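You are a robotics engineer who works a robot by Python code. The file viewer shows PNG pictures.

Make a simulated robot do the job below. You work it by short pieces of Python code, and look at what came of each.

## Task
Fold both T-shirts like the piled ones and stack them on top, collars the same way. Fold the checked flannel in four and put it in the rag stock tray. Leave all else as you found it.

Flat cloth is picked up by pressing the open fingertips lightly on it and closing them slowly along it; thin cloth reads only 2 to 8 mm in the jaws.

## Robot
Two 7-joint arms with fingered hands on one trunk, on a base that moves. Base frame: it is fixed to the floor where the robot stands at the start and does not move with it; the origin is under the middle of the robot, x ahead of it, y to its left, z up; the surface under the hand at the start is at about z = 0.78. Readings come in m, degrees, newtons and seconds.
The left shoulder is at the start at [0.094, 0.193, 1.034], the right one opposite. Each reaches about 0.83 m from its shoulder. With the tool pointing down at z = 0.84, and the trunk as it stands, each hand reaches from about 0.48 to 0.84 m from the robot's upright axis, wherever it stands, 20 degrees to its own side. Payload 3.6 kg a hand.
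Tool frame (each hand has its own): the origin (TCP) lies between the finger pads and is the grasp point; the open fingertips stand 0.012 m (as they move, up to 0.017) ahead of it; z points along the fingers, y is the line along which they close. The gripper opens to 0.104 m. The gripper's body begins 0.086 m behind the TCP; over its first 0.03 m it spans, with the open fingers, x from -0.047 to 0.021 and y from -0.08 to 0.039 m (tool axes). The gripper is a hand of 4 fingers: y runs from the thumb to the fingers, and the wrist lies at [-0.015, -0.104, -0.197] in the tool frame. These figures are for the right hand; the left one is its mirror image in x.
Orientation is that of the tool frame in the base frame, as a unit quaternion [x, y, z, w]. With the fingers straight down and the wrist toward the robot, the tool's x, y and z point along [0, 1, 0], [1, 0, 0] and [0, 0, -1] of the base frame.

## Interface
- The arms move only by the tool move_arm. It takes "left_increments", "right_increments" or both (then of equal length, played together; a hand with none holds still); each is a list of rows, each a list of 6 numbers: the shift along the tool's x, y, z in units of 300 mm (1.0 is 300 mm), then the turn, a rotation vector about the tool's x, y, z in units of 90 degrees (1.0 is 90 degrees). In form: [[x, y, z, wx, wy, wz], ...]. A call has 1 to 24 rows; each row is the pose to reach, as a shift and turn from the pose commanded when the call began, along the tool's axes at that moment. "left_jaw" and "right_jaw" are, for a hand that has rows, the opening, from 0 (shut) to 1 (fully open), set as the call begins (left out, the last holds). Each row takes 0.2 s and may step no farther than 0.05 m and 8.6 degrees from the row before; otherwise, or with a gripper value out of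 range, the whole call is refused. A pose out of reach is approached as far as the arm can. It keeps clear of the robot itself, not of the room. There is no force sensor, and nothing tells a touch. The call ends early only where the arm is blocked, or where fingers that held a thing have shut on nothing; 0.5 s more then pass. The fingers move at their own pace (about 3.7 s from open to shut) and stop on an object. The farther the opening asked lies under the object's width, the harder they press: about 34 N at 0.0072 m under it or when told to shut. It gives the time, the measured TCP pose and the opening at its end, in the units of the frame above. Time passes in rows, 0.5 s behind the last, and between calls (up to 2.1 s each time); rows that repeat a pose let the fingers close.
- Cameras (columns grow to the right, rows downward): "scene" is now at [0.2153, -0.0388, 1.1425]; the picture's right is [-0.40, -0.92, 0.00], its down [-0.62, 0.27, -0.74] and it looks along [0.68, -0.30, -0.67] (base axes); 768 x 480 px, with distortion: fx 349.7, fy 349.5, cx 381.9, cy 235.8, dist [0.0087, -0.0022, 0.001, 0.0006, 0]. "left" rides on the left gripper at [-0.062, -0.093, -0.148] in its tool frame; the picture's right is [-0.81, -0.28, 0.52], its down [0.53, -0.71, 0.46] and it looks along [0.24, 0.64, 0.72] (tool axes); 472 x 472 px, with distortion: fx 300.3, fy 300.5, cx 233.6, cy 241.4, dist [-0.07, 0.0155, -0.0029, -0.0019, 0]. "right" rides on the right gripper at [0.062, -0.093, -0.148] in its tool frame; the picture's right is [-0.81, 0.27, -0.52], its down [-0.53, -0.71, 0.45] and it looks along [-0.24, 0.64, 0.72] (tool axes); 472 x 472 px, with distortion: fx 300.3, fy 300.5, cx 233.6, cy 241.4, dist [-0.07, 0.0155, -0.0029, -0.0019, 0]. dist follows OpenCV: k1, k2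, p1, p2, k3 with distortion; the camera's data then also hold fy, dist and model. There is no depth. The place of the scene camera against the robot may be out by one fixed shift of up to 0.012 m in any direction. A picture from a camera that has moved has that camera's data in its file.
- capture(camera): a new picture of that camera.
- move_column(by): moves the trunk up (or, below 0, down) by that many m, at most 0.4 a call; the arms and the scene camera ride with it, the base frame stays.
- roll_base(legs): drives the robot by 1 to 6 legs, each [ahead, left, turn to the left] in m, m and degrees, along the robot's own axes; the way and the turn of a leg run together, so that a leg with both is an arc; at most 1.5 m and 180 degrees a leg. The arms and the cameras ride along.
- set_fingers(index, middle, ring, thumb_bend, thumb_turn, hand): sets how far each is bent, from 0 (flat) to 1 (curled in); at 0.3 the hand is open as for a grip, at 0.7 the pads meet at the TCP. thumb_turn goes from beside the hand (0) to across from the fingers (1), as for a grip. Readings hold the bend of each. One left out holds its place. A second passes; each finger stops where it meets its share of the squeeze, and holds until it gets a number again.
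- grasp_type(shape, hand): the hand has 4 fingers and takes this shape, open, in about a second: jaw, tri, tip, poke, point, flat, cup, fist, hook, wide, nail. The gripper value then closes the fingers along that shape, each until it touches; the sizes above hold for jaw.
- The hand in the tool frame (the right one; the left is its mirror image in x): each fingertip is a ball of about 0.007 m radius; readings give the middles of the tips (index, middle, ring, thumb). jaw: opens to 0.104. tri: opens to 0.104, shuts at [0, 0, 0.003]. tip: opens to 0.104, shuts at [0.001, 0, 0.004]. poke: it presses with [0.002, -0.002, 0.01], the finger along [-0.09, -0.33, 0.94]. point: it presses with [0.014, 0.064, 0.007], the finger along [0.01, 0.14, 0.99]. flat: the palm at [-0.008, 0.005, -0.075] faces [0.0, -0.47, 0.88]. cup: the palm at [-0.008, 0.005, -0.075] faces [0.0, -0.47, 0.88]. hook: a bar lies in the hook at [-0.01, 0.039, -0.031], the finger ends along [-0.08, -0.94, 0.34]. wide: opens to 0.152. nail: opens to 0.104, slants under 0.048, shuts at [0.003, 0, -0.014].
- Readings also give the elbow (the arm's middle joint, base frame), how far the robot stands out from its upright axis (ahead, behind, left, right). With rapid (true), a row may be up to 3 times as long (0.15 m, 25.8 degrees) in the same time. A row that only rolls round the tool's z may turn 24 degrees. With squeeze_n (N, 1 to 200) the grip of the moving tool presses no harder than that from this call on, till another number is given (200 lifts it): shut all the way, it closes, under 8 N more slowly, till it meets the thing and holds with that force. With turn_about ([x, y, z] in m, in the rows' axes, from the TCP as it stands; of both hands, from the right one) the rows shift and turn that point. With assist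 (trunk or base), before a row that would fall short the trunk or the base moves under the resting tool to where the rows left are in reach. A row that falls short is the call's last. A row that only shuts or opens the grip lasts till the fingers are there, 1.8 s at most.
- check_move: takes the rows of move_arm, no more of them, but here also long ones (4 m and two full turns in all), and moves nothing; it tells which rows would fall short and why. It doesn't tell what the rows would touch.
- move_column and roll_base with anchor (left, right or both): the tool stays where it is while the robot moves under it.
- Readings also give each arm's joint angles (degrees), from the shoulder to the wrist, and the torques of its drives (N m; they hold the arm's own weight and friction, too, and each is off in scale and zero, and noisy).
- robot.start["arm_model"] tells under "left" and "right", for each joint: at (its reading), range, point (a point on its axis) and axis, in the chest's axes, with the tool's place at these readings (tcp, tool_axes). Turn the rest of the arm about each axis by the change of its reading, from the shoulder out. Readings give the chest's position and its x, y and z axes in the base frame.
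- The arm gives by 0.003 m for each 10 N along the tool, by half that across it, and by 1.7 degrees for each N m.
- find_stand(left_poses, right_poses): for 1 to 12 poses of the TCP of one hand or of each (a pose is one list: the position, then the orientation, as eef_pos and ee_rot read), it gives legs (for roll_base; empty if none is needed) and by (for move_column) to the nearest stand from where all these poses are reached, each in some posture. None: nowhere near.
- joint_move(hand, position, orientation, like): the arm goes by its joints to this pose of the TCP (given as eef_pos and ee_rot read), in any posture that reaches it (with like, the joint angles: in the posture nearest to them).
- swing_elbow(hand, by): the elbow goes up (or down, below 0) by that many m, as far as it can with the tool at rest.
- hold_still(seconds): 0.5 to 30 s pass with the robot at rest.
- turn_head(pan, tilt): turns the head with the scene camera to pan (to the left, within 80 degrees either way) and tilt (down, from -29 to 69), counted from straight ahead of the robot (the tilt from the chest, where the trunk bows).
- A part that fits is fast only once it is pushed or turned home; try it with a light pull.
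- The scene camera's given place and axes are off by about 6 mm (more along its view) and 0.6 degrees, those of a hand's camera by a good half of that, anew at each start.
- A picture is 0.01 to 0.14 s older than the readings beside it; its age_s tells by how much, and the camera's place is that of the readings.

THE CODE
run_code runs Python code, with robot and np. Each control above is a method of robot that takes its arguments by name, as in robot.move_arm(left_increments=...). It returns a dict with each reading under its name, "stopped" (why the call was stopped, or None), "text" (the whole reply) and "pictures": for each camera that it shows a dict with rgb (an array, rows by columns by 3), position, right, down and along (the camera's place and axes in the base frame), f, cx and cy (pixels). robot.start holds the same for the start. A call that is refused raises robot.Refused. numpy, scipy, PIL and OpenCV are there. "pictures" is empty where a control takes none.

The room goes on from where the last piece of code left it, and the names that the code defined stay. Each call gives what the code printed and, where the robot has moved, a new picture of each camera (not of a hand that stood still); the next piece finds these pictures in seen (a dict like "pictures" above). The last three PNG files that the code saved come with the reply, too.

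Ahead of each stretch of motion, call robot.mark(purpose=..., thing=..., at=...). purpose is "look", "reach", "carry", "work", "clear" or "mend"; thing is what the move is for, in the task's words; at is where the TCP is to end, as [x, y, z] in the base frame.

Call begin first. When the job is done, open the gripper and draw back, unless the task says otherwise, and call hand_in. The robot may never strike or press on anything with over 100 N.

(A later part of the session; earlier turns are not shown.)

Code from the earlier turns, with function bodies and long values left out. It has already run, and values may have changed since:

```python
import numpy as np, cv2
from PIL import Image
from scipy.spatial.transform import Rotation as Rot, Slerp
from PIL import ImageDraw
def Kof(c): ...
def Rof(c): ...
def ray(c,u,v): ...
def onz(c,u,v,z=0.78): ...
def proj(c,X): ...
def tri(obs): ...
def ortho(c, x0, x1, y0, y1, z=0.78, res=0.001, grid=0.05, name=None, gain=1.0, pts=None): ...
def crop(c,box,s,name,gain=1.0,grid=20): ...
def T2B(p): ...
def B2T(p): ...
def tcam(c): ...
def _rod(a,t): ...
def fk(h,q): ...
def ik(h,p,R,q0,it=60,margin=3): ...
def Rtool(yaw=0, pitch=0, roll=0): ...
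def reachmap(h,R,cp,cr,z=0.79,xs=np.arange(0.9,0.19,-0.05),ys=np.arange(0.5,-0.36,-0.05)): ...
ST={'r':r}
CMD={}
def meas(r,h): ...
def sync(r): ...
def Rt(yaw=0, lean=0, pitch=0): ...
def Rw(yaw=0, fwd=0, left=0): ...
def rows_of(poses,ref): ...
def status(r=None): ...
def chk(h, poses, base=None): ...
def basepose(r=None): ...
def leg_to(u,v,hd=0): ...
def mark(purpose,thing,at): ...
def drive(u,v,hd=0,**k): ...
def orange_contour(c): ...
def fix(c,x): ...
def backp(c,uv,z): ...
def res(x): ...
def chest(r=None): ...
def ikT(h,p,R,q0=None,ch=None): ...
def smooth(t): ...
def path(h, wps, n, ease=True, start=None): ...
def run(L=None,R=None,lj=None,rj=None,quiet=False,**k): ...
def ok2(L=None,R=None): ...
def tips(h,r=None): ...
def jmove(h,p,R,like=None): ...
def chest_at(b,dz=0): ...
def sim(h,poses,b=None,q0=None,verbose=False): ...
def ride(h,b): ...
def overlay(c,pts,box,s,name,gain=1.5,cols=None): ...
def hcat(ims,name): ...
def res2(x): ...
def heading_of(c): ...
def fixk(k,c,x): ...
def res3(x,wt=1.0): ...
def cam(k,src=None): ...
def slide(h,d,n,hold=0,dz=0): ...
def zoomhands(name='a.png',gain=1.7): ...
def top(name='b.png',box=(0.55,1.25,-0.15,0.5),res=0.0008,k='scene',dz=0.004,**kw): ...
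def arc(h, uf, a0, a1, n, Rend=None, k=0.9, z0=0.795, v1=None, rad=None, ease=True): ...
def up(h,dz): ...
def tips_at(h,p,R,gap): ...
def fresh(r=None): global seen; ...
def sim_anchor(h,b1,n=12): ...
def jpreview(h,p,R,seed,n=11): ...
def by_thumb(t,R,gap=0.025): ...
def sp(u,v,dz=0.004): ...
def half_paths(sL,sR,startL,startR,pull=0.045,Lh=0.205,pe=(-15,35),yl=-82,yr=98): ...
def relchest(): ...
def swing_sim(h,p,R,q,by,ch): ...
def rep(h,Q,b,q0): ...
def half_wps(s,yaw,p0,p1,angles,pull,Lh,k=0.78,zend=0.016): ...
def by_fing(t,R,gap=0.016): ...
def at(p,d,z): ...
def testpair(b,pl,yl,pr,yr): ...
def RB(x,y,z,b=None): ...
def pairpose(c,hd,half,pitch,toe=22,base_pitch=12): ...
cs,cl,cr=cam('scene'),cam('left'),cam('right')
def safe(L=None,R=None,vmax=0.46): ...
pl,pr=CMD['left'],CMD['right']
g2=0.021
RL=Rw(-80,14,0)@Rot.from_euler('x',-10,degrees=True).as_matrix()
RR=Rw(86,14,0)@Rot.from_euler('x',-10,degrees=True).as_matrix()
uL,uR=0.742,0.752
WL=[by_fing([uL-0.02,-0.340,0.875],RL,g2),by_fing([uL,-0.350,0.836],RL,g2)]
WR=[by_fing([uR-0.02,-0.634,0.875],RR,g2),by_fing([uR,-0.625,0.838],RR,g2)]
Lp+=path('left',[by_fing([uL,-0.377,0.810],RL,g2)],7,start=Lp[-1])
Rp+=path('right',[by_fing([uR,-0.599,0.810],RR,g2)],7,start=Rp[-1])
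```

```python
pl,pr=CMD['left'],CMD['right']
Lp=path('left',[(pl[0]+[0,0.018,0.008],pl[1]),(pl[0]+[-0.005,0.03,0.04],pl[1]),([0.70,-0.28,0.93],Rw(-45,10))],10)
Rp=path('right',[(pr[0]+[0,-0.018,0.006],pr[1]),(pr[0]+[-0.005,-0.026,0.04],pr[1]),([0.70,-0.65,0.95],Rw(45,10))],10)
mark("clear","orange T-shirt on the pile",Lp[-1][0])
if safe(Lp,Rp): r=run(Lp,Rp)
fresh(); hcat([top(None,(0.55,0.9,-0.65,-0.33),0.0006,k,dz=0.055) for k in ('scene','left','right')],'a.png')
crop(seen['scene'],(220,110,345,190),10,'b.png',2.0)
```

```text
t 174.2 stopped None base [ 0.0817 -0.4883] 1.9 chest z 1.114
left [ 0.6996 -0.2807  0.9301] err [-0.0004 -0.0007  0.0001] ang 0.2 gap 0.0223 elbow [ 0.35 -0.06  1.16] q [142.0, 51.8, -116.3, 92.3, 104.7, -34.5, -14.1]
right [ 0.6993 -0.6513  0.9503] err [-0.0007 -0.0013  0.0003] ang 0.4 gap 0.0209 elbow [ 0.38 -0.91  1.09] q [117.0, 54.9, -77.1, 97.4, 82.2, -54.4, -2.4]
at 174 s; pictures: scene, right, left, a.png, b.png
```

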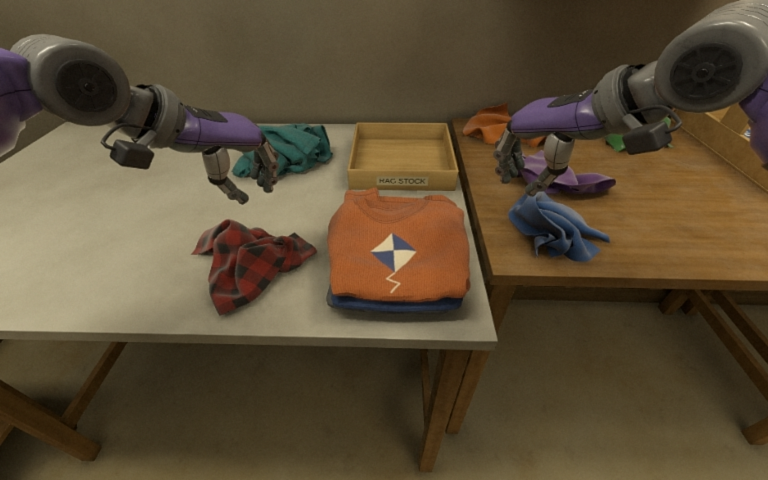

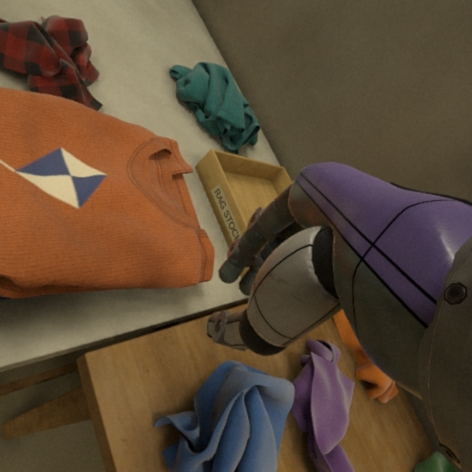

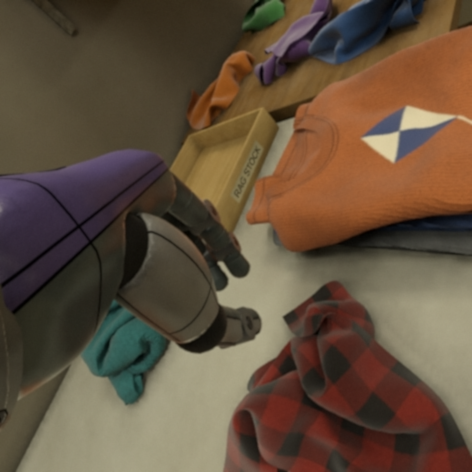

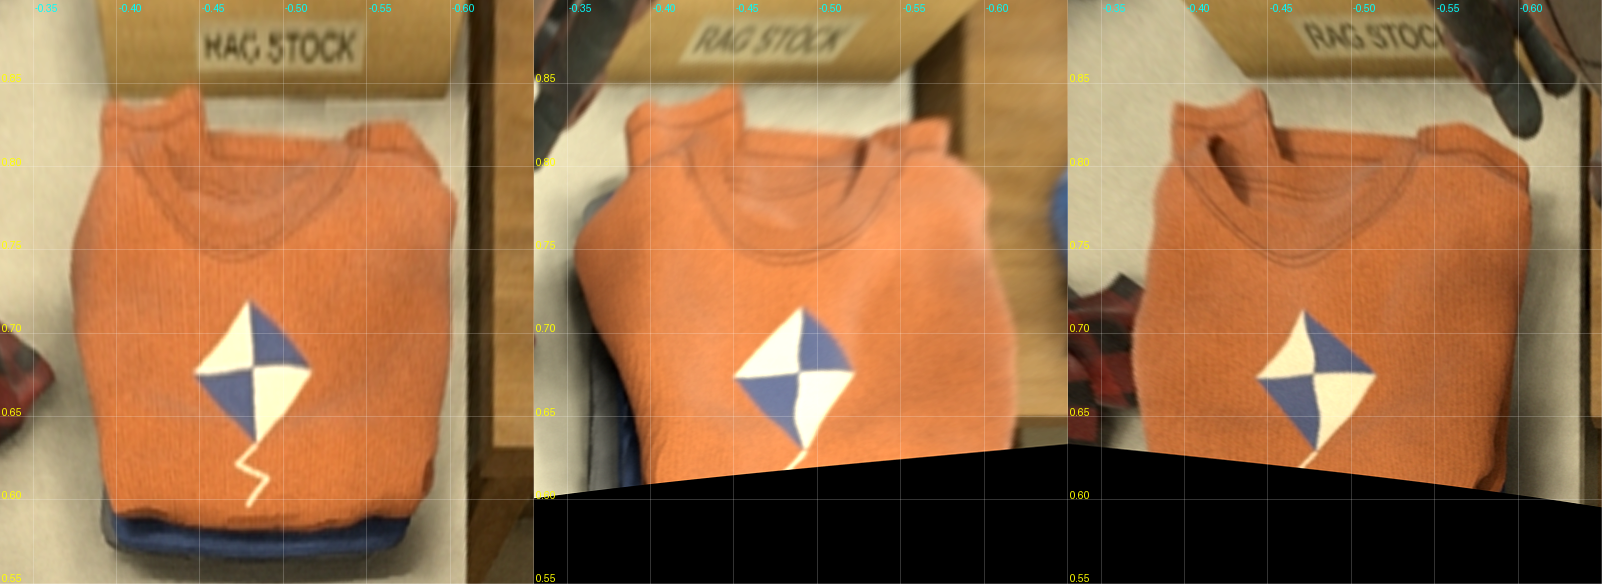

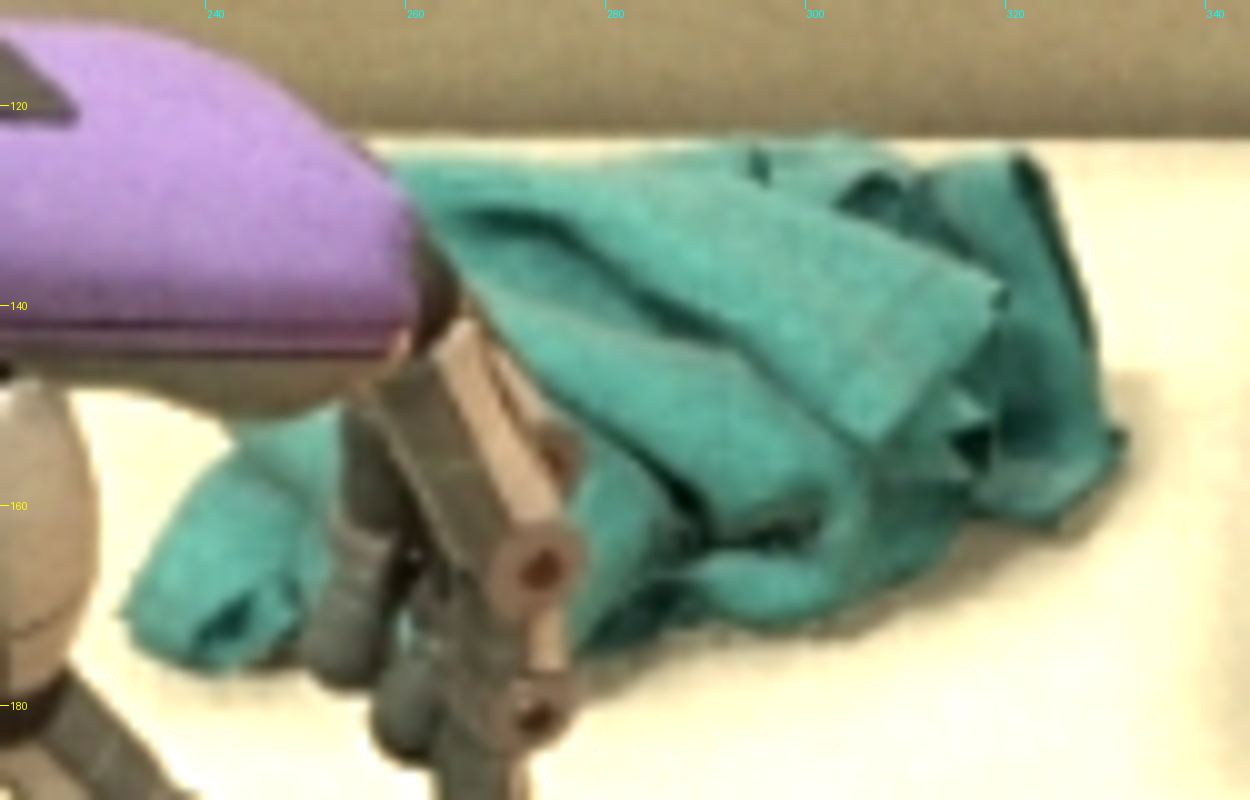

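```python
PILE_O=dict(seen)
mark("reach","teal T-shirt",[1.0,-0.2,0.94])
r=drive(0.39,-0.17,0)
r=robot.turn_head(pan=-4,tilt=42); ST['r']=r
fresh()
def cropat(k,X,half,s,name=None,gain=2.0):
    u,v=proj(cam(k),X)[0]; H,W=seen[k]['rgb'].shape[:2]
    box=(int(max(0,u-half)),int(max(0,v-half*0.8)),int(min(W,u+half)),int(min(H,v+half*0.8)))
    return overlay(seen[k],[],box,s,name,gain)
XT=[1.06,-0.22,0.81]
cropat('scene',XT,105,7,'a.png'); cropat('left',XT,120,6,'b.png'); cropat('right',XT,130,5,'c.png')
```

```text
t 177.8 stopped None base [ 0.3912 -0.1734] -0.8 chest z 1.114
left [1.0208 0.0061 0.9304] err [0. 0. 0.] ang 0.0 gap 0.0223 elbow [0.68 0.24 1.16] q [142.0, 51.9, -116.3, 92.4, 104.7, -34.5, -14.1]
right [ 1.0046 -0.3635  0.9503] err [0. 0. 0.] ang 0.0 gap 0.0209 elbow [ 0.67 -0.61  1.09] q [117.0, 54.9, -77.0, 97.3, 82.3, -54.4, -2.7]
at 179 s; pictures: scene, right, left, a.png, b.png, c.png
```

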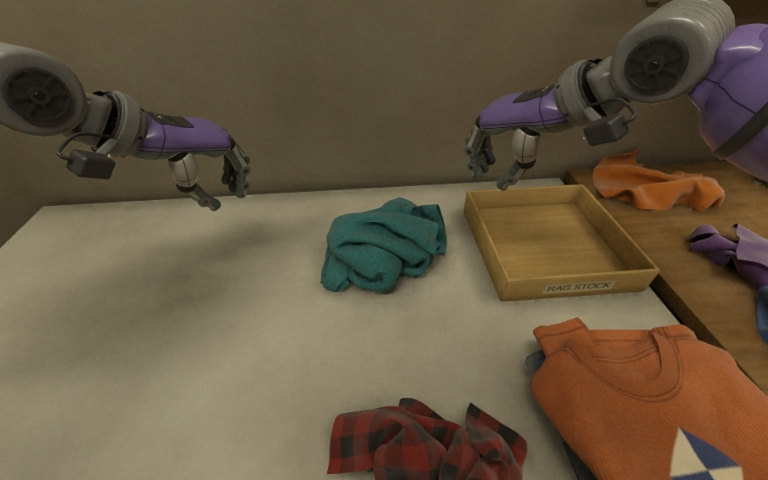

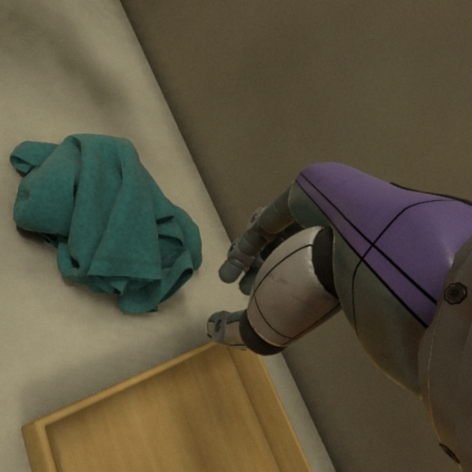

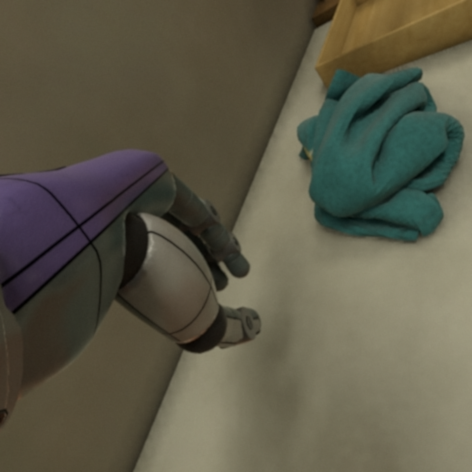

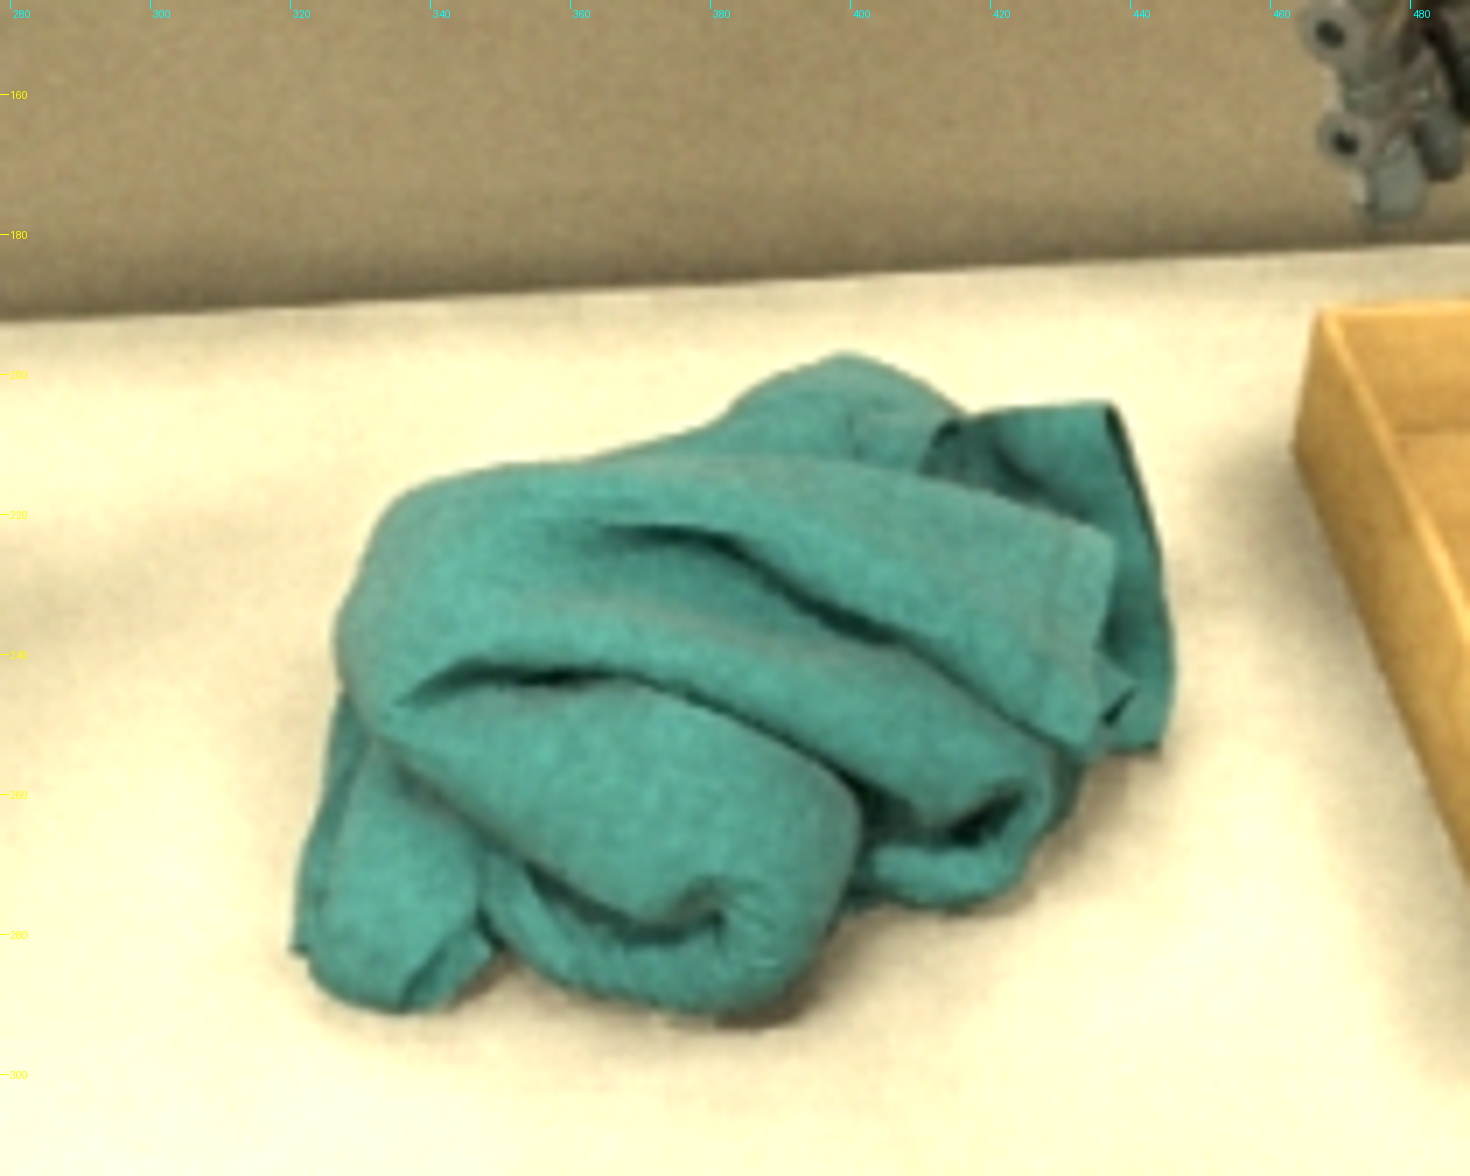

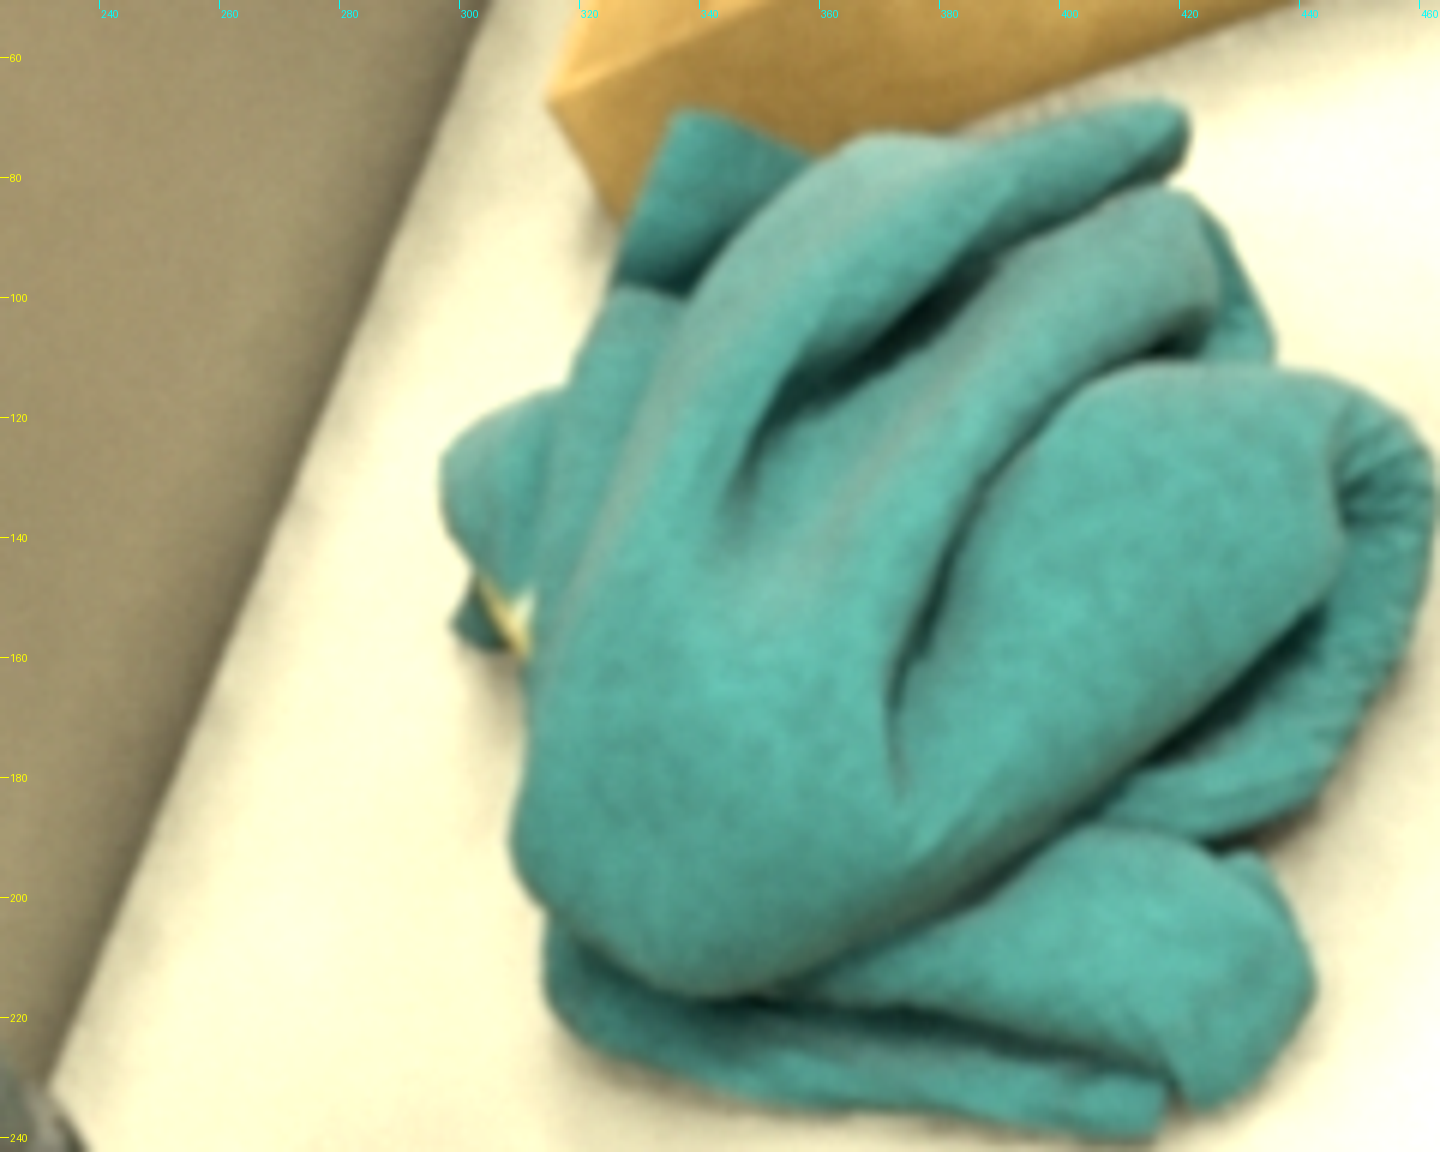

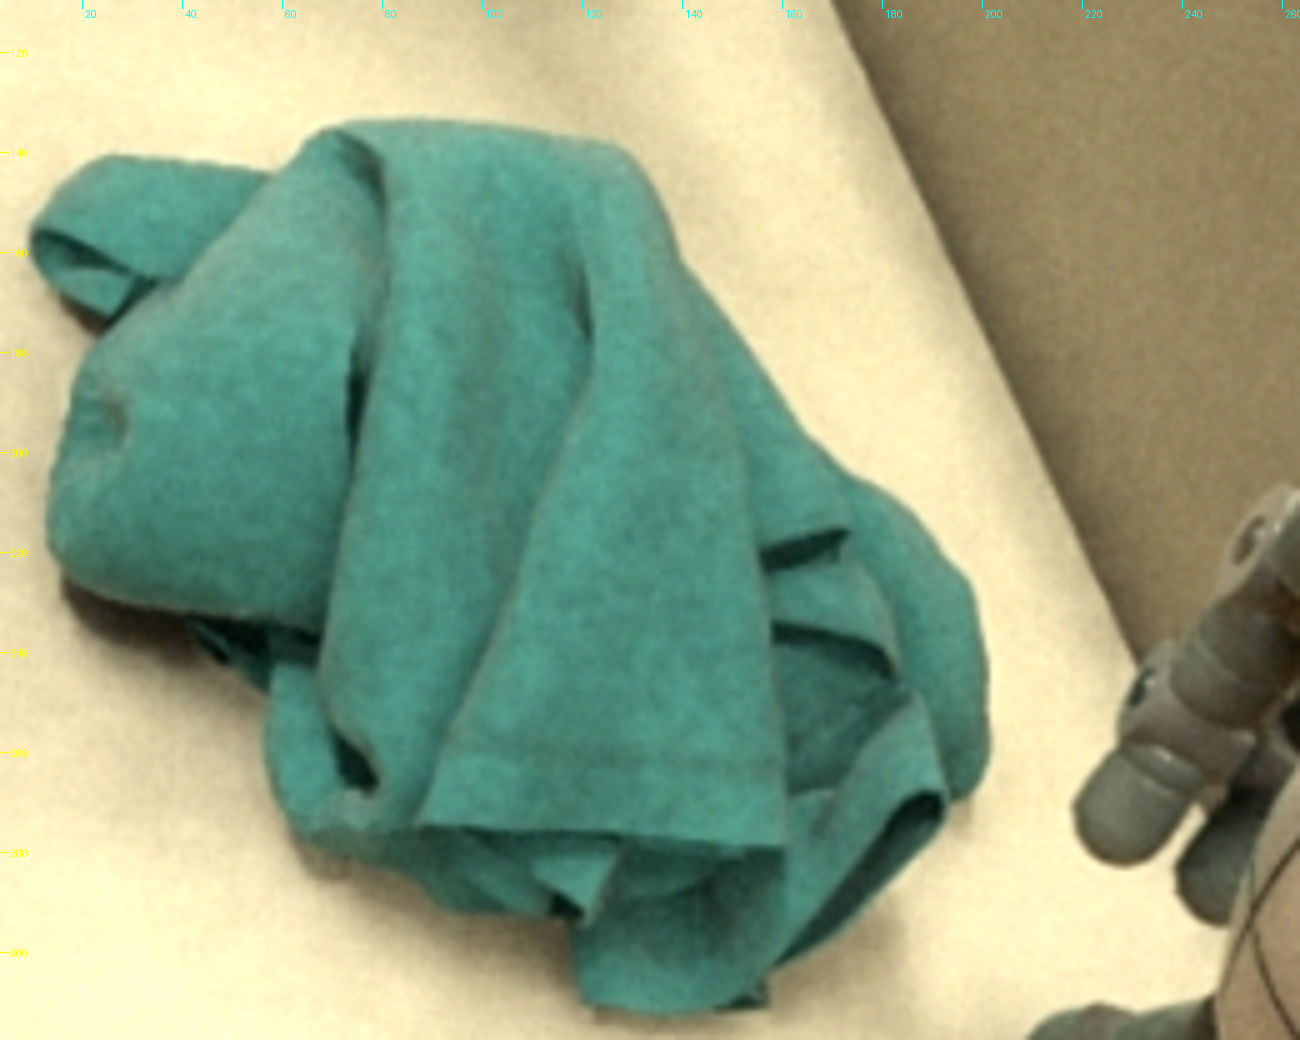

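```python
def avgcap(k,n=6):
    ps=[robot.capture(camera=k)['pictures'][k] for _ in range(n)]; c=dict(ps[-1]); c['rgb']=np.mean([p['rgb'].astype(np.float32) for p in ps],0); return c
a=robot.capture(camera='right'); b=robot.capture(camera='right'); print(a['time_s'],b['time_s'],np.abs(a['pictures']['right']['rgb'].astype(int)-b['pictures']['right']['rgb']).mean())
def enh(c,box,s,name=None):
    a=np.asarray(c['rgb'],np.float32)[box[1]:box[3],box[0]:box[2]]
    a=cv2.resize(a,None,fx=s,fy=s,interpolation=cv2.INTER_CUBIC); g=a[...,1]
    bl=cv2.GaussianBlur(g,(0,0),3.5*s); d=np.clip((g+8)/(bl+8),0.6,1.4)**2.2
    o=np.clip(a*d[...,None]*1.9,0,255).astype(np.uint8); im=Image.fromarray(o); dr=ImageDraw.Draw(im)
    for u in range((box[0]//20+1)*20,box[2],20):
        x=(u-box[0]+.5)*s; dr.line([(x,0),(x,8)],fill=(255,0,0)); dr.text((x+2,8),str(u),fill=(255,0,0))
    for v in range((box[1]//20+1)*20,box[3],20):
        x=(v-box[1]+.5)*s; dr.line([(0,x),(8,x)],fill=(255,0,0)); dr.text((10,x-5),str(v),fill=(255,0,0))
    if name: im.save(name)
    return im
enh(avgcap('right'),(0,120,220,325),6,'a.png')
cs,cl,cr=cam('scene'),cam('left'),cam('right')
print('hem far',tri([(cs,437,224),(cr,160,279)]),'hem near',tri([(cs,433,254),(cr,88,274),(cl,421,70)]))
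print('pleat',tri([(cs,440,245),(cr,121,293)]),'low corner',tri([(cs,444,253),(cr,120,311)]),'standing',tri([(cs,437,204),(cr,192,269),(cl,336,68)]))
print('cuff?',tri([(cs,348,282),(cr,26,173),(cl,432,192)]))
```

```text
Traceback (most recent call last):
  File "code82", line 4, in <module>
    a=robot.capture(camera='right'); b=robot.capture(camera='right'); print(a['time_s'],b['time_s'],np.abs(a['pictures']['right']['rgb'].astype(int)-b['pictures']['right']['rgb']).mean())
                                                                            ~^^^^^^^^^^
KeyError: 'time_s'
at 179 s; pictures: none, as the robot has not moved
```

```python
print(np.abs(a['pictures']['right']['rgb'].astype(int)-b['pictures']['right']['rgb']).mean())
def enh(c,box,s,name=None):
    a=np.asarray(c['rgb'],np.float32)[box[1]:box[3],box[0]:box[2]]
    a=cv2.resize(a,None,fx=s,fy=s,interpolation=cv2.INTER_CUBIC); g=a[...,1]
    bl=cv2.GaussianBlur(g,(0,0),3.5*s); d=np.clip((g+8)/(bl+8),0.6,1.4)**2.2
    o=np.clip(a*d[...,None]*1.9,0,255).astype(np.uint8); im=Image.fromarray(o); dr=ImageDraw.Draw(im)
    for u in range((box[0]//20+1)*20,box[2],20):
        x=(u-box[0]+.5)*s; dr.line([(x,0),(x,8)],fill=(255,0,0)); dr.text((x+2,8),str(u),fill=(255,0,0))
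    for v in range((box[1]//20+1)*20,box[3],20):
        x=(v-box[1]+.5)*s; dr.line([(0,x),(8,x)],fill=(255,0,0)); dr.text((10,x-5),str(v),fill=(255,0,0))
    if name: im.save(name)
    return im
enh(avgcap('right'),(0,120,220,325),6,'a.png')
cs,cl,cr=cam('scene'),cam('left'),cam('right')
print('hem far',tri([(cs,437,224),(cr,160,279)]),'hem near',tri([(cs,433,254),(cr,88,274),(cl,421,70)]))
print('pleat',tri([(cs,440,245),(cr,121,293)]),'low corner',tri([(cs,444,253),(cr,120,311)]),'standing',tri([(cs,437,204),(cr,192,269),(cl,336,68)]))
print('cuff?',tri([(cs,348,282),(cr,26,173),(cl,432,192)]))
```

```text
3.4230076366944364
hem far (array([ 1.0453, -0.3084,  0.8327]), [0.0, 0.0]) hem near (array([ 0.9799, -0.2893,  0.8288]), [0.0003, 0.0005, 0.0005])
pleat (array([ 1.0108, -0.3086,  0.8157]), [0.0009, 0.0009]) low corner (array([ 1.0176, -0.3198,  0.789 ]), [0.0008, 0.0008]) standing (array([ 1.0707, -0.3115,  0.8557]), [0.0002, 0.001, 0.0011])
cuff? (array([ 0.9648, -0.1554,  0.7927]), [0.0017, 0.0013, 0.0006])
at 179 s; pictures: a.png
```

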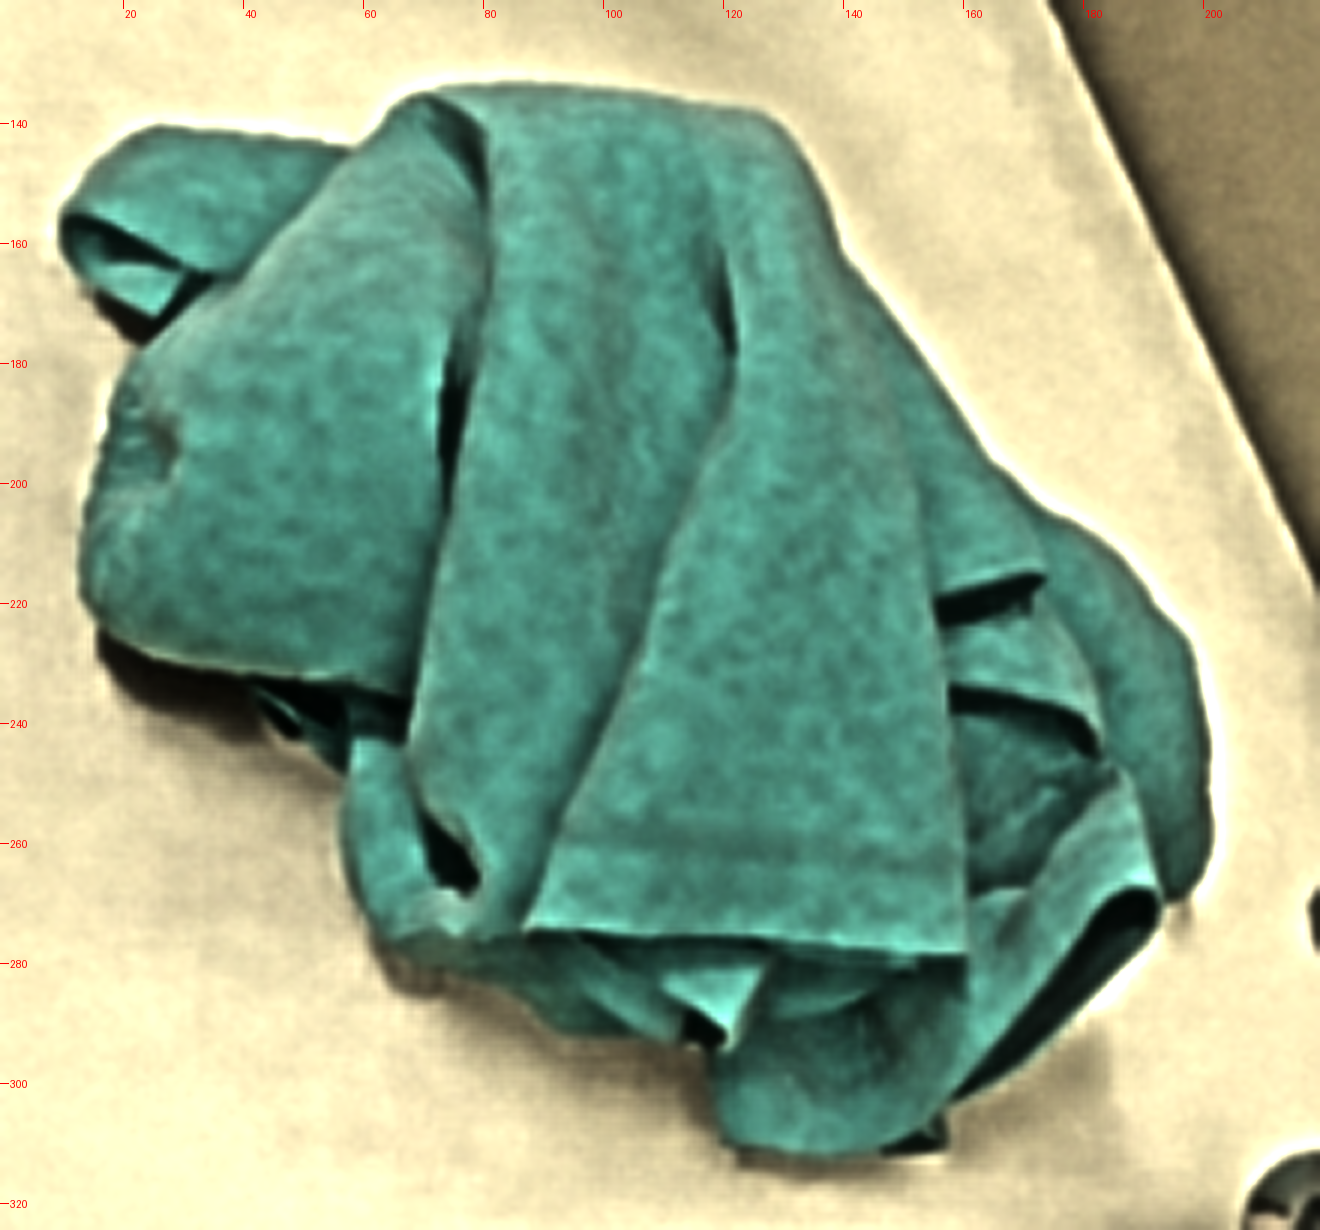

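```python
gT=np.array([0.9938,-0.2847,0.831]); RT1=Rt(74,0,30)
Rp=path('right',[(gT-RT1[:,2]*0.05+[0,0,0.01],RT1),(gT,RT1)],11)
mark("reach","teal T-shirt, hem corner",gT)
if safe(R=Rp): r=run(R=Rp,rj=0.33)
print(tips('right'))
fresh(); enh(avgcap('right',4),(130,200,320,390),6,'a.png')
```

```text
t 181.4 stopped None base [ 0.3913 -0.1733] -0.8 chest z 1.1145
left [1.0208 0.0061 0.9306] err [0.     0.     0.0002] ang 0.0 gap 0.0223 elbow [0.68 0.24 1.16] q [141.9, 51.8, -116.3, 92.3, 104.7, -34.4, -14.1]
right [ 0.9935 -0.2844  0.8307] err [-0.0003  0.0003 -0.0003] ang 0.2 gap 0.0336 elbow [ 0.68 -0.56  0.98] q [88.2, 42.0, -60.3, 72.0, 128.3, -53.1, -75.8]
[[ 0.9935 -0.261   0.8394]
 [ 1.0111 -0.2642  0.8399]
 [ 1.0264 -0.2719  0.8433]
 [ 0.9883 -0.3038  0.8154]]
at 182 s; pictures: scene, right, a.png
```

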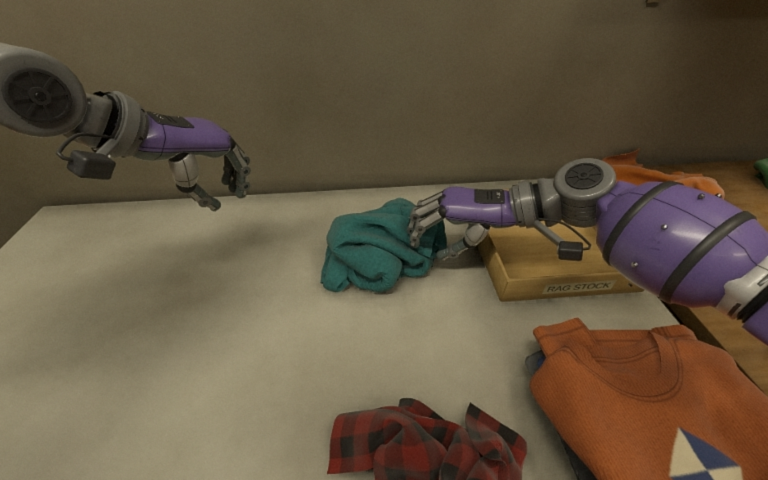

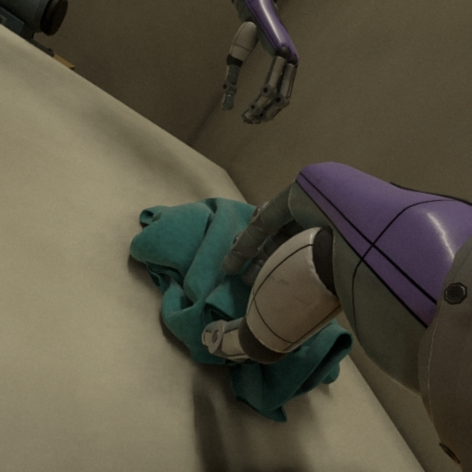

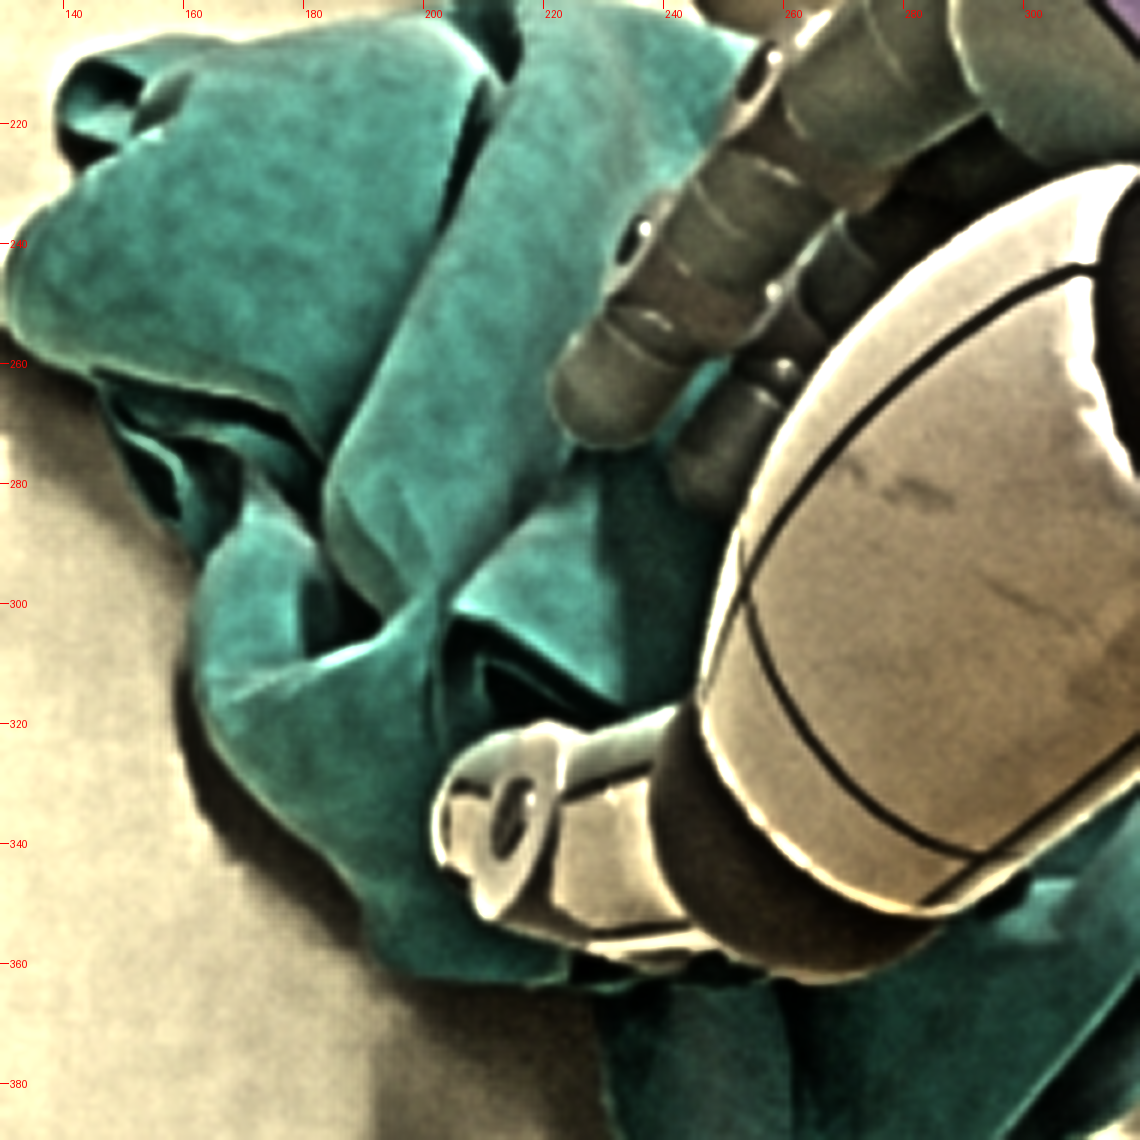

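```python
p,R=CMD['right']; pp=p+R[:,2]*0.005+R[:,1]*0.002
r=run(R=path('right',[(pp,R)],3)+[(pp,R)]*4,rj=0,quiet=True)
Rp=path('right',[(pp+[-0.005,0.0,0.06],R),([0.97,-0.2,1.05],Rt(62,0,35)),([0.93,-0.08,1.25],Rt(50,0,45)),([0.90,-0.03,1.36],Rt(45,0,50))],22)
Lp=path('left',[([0.95,0.20,1.0],Rt(-48,0,20)),([0.88,0.24,1.10],Rt(-55,0,40))],22)
mark("work","teal T-shirt, lift it to hang free",Rp[-1][0])
if safe(Lp,Rp): r=run(Lp,Rp)
r=robot.turn_head(pan=15,tilt=14); ST['r']=r
```

```text
t 188.6 stopped None base [ 0.3912 -0.1733] -0.8 chest z 1.1148
left [0.8797 0.2398 1.1011] err [-0.0003 -0.0002  0.0011] ang 0.3 gap 0.0223 elbow [0.51 0.33 1.11] q [136.7, 90.4, -88.6, 78.0, 156.8, -72.0, -69.1]
right [ 0.8988 -0.0305  1.3606] err [-0.0012 -0.0005  0.0006] ang 0.3 gap 0.0 elbow [ 0.73 -0.45  1.27] q [152.9, 19.2, -68.2, 94.6, 63.1, -50.9, 52.7]
at 190 s; pictures: scene, right, left
```

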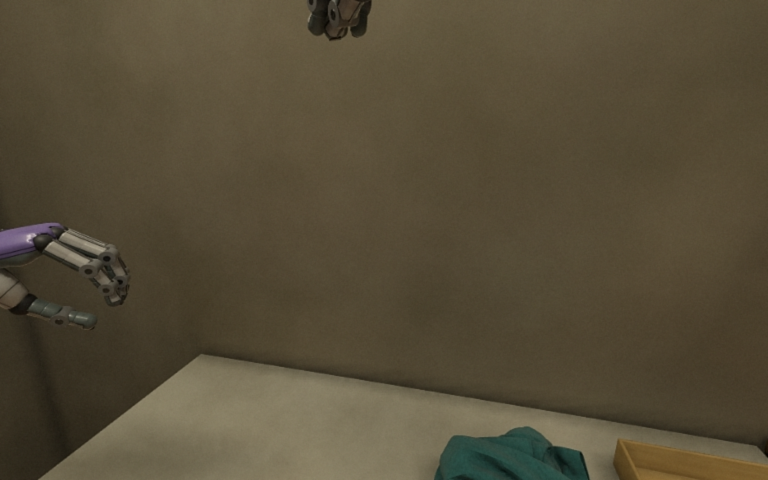

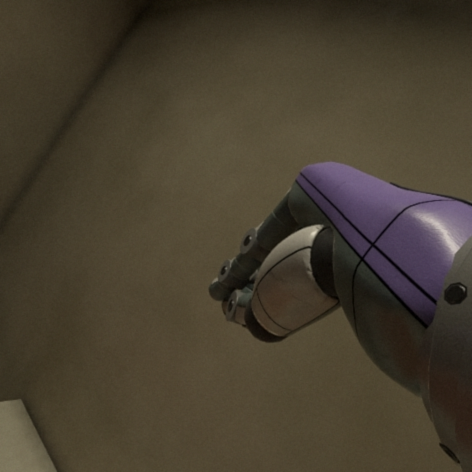

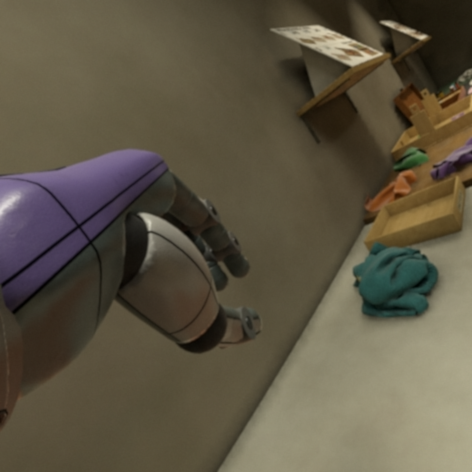

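```python
r=robot.turn_head(pan=3,tilt=30); ST['r']=r
hv=np.array([0.985,-0.335,0.90])
Rp=path('right',[([0.95,-0.2,1.15],Rt(58,0,35)),(hv,Rt(70,0,22))],18)
mark("mend","teal T-shirt, hem",hv)
if safe(R=Rp): r=run(R=Rp,rj=0.55)
fresh(); cR=avgcap('right',4); enh(cR,(40,130,300,380),5,'a.png'); cS=avgcap('scene',4); enh(cS,(330,240,520,380),6,'b.png')
```

```text
t 195.1 stopped None base [ 0.3913 -0.1733] -0.8 chest z 1.1137
left [0.8801 0.2402 1.1006] err [0.0001 0.0002 0.0006] ang 0.3 gap 0.0223 elbow [0.51 0.33 1.11] q [136.8, 90.4, -88.5, 77.8, 156.7, -72.2, -68.9]
right [ 0.9847 -0.3354  0.9   ] err [-0.0003 -0.0004  0.    ] ang 0.4 gap 0.0568 elbow [ 0.67 -0.6   1.03] q [99.3, 52.2, -65.3, 81.9, 122.9, -54.6, -59.1]
at 195 s; pictures: scene, right, a.png, b.png
```

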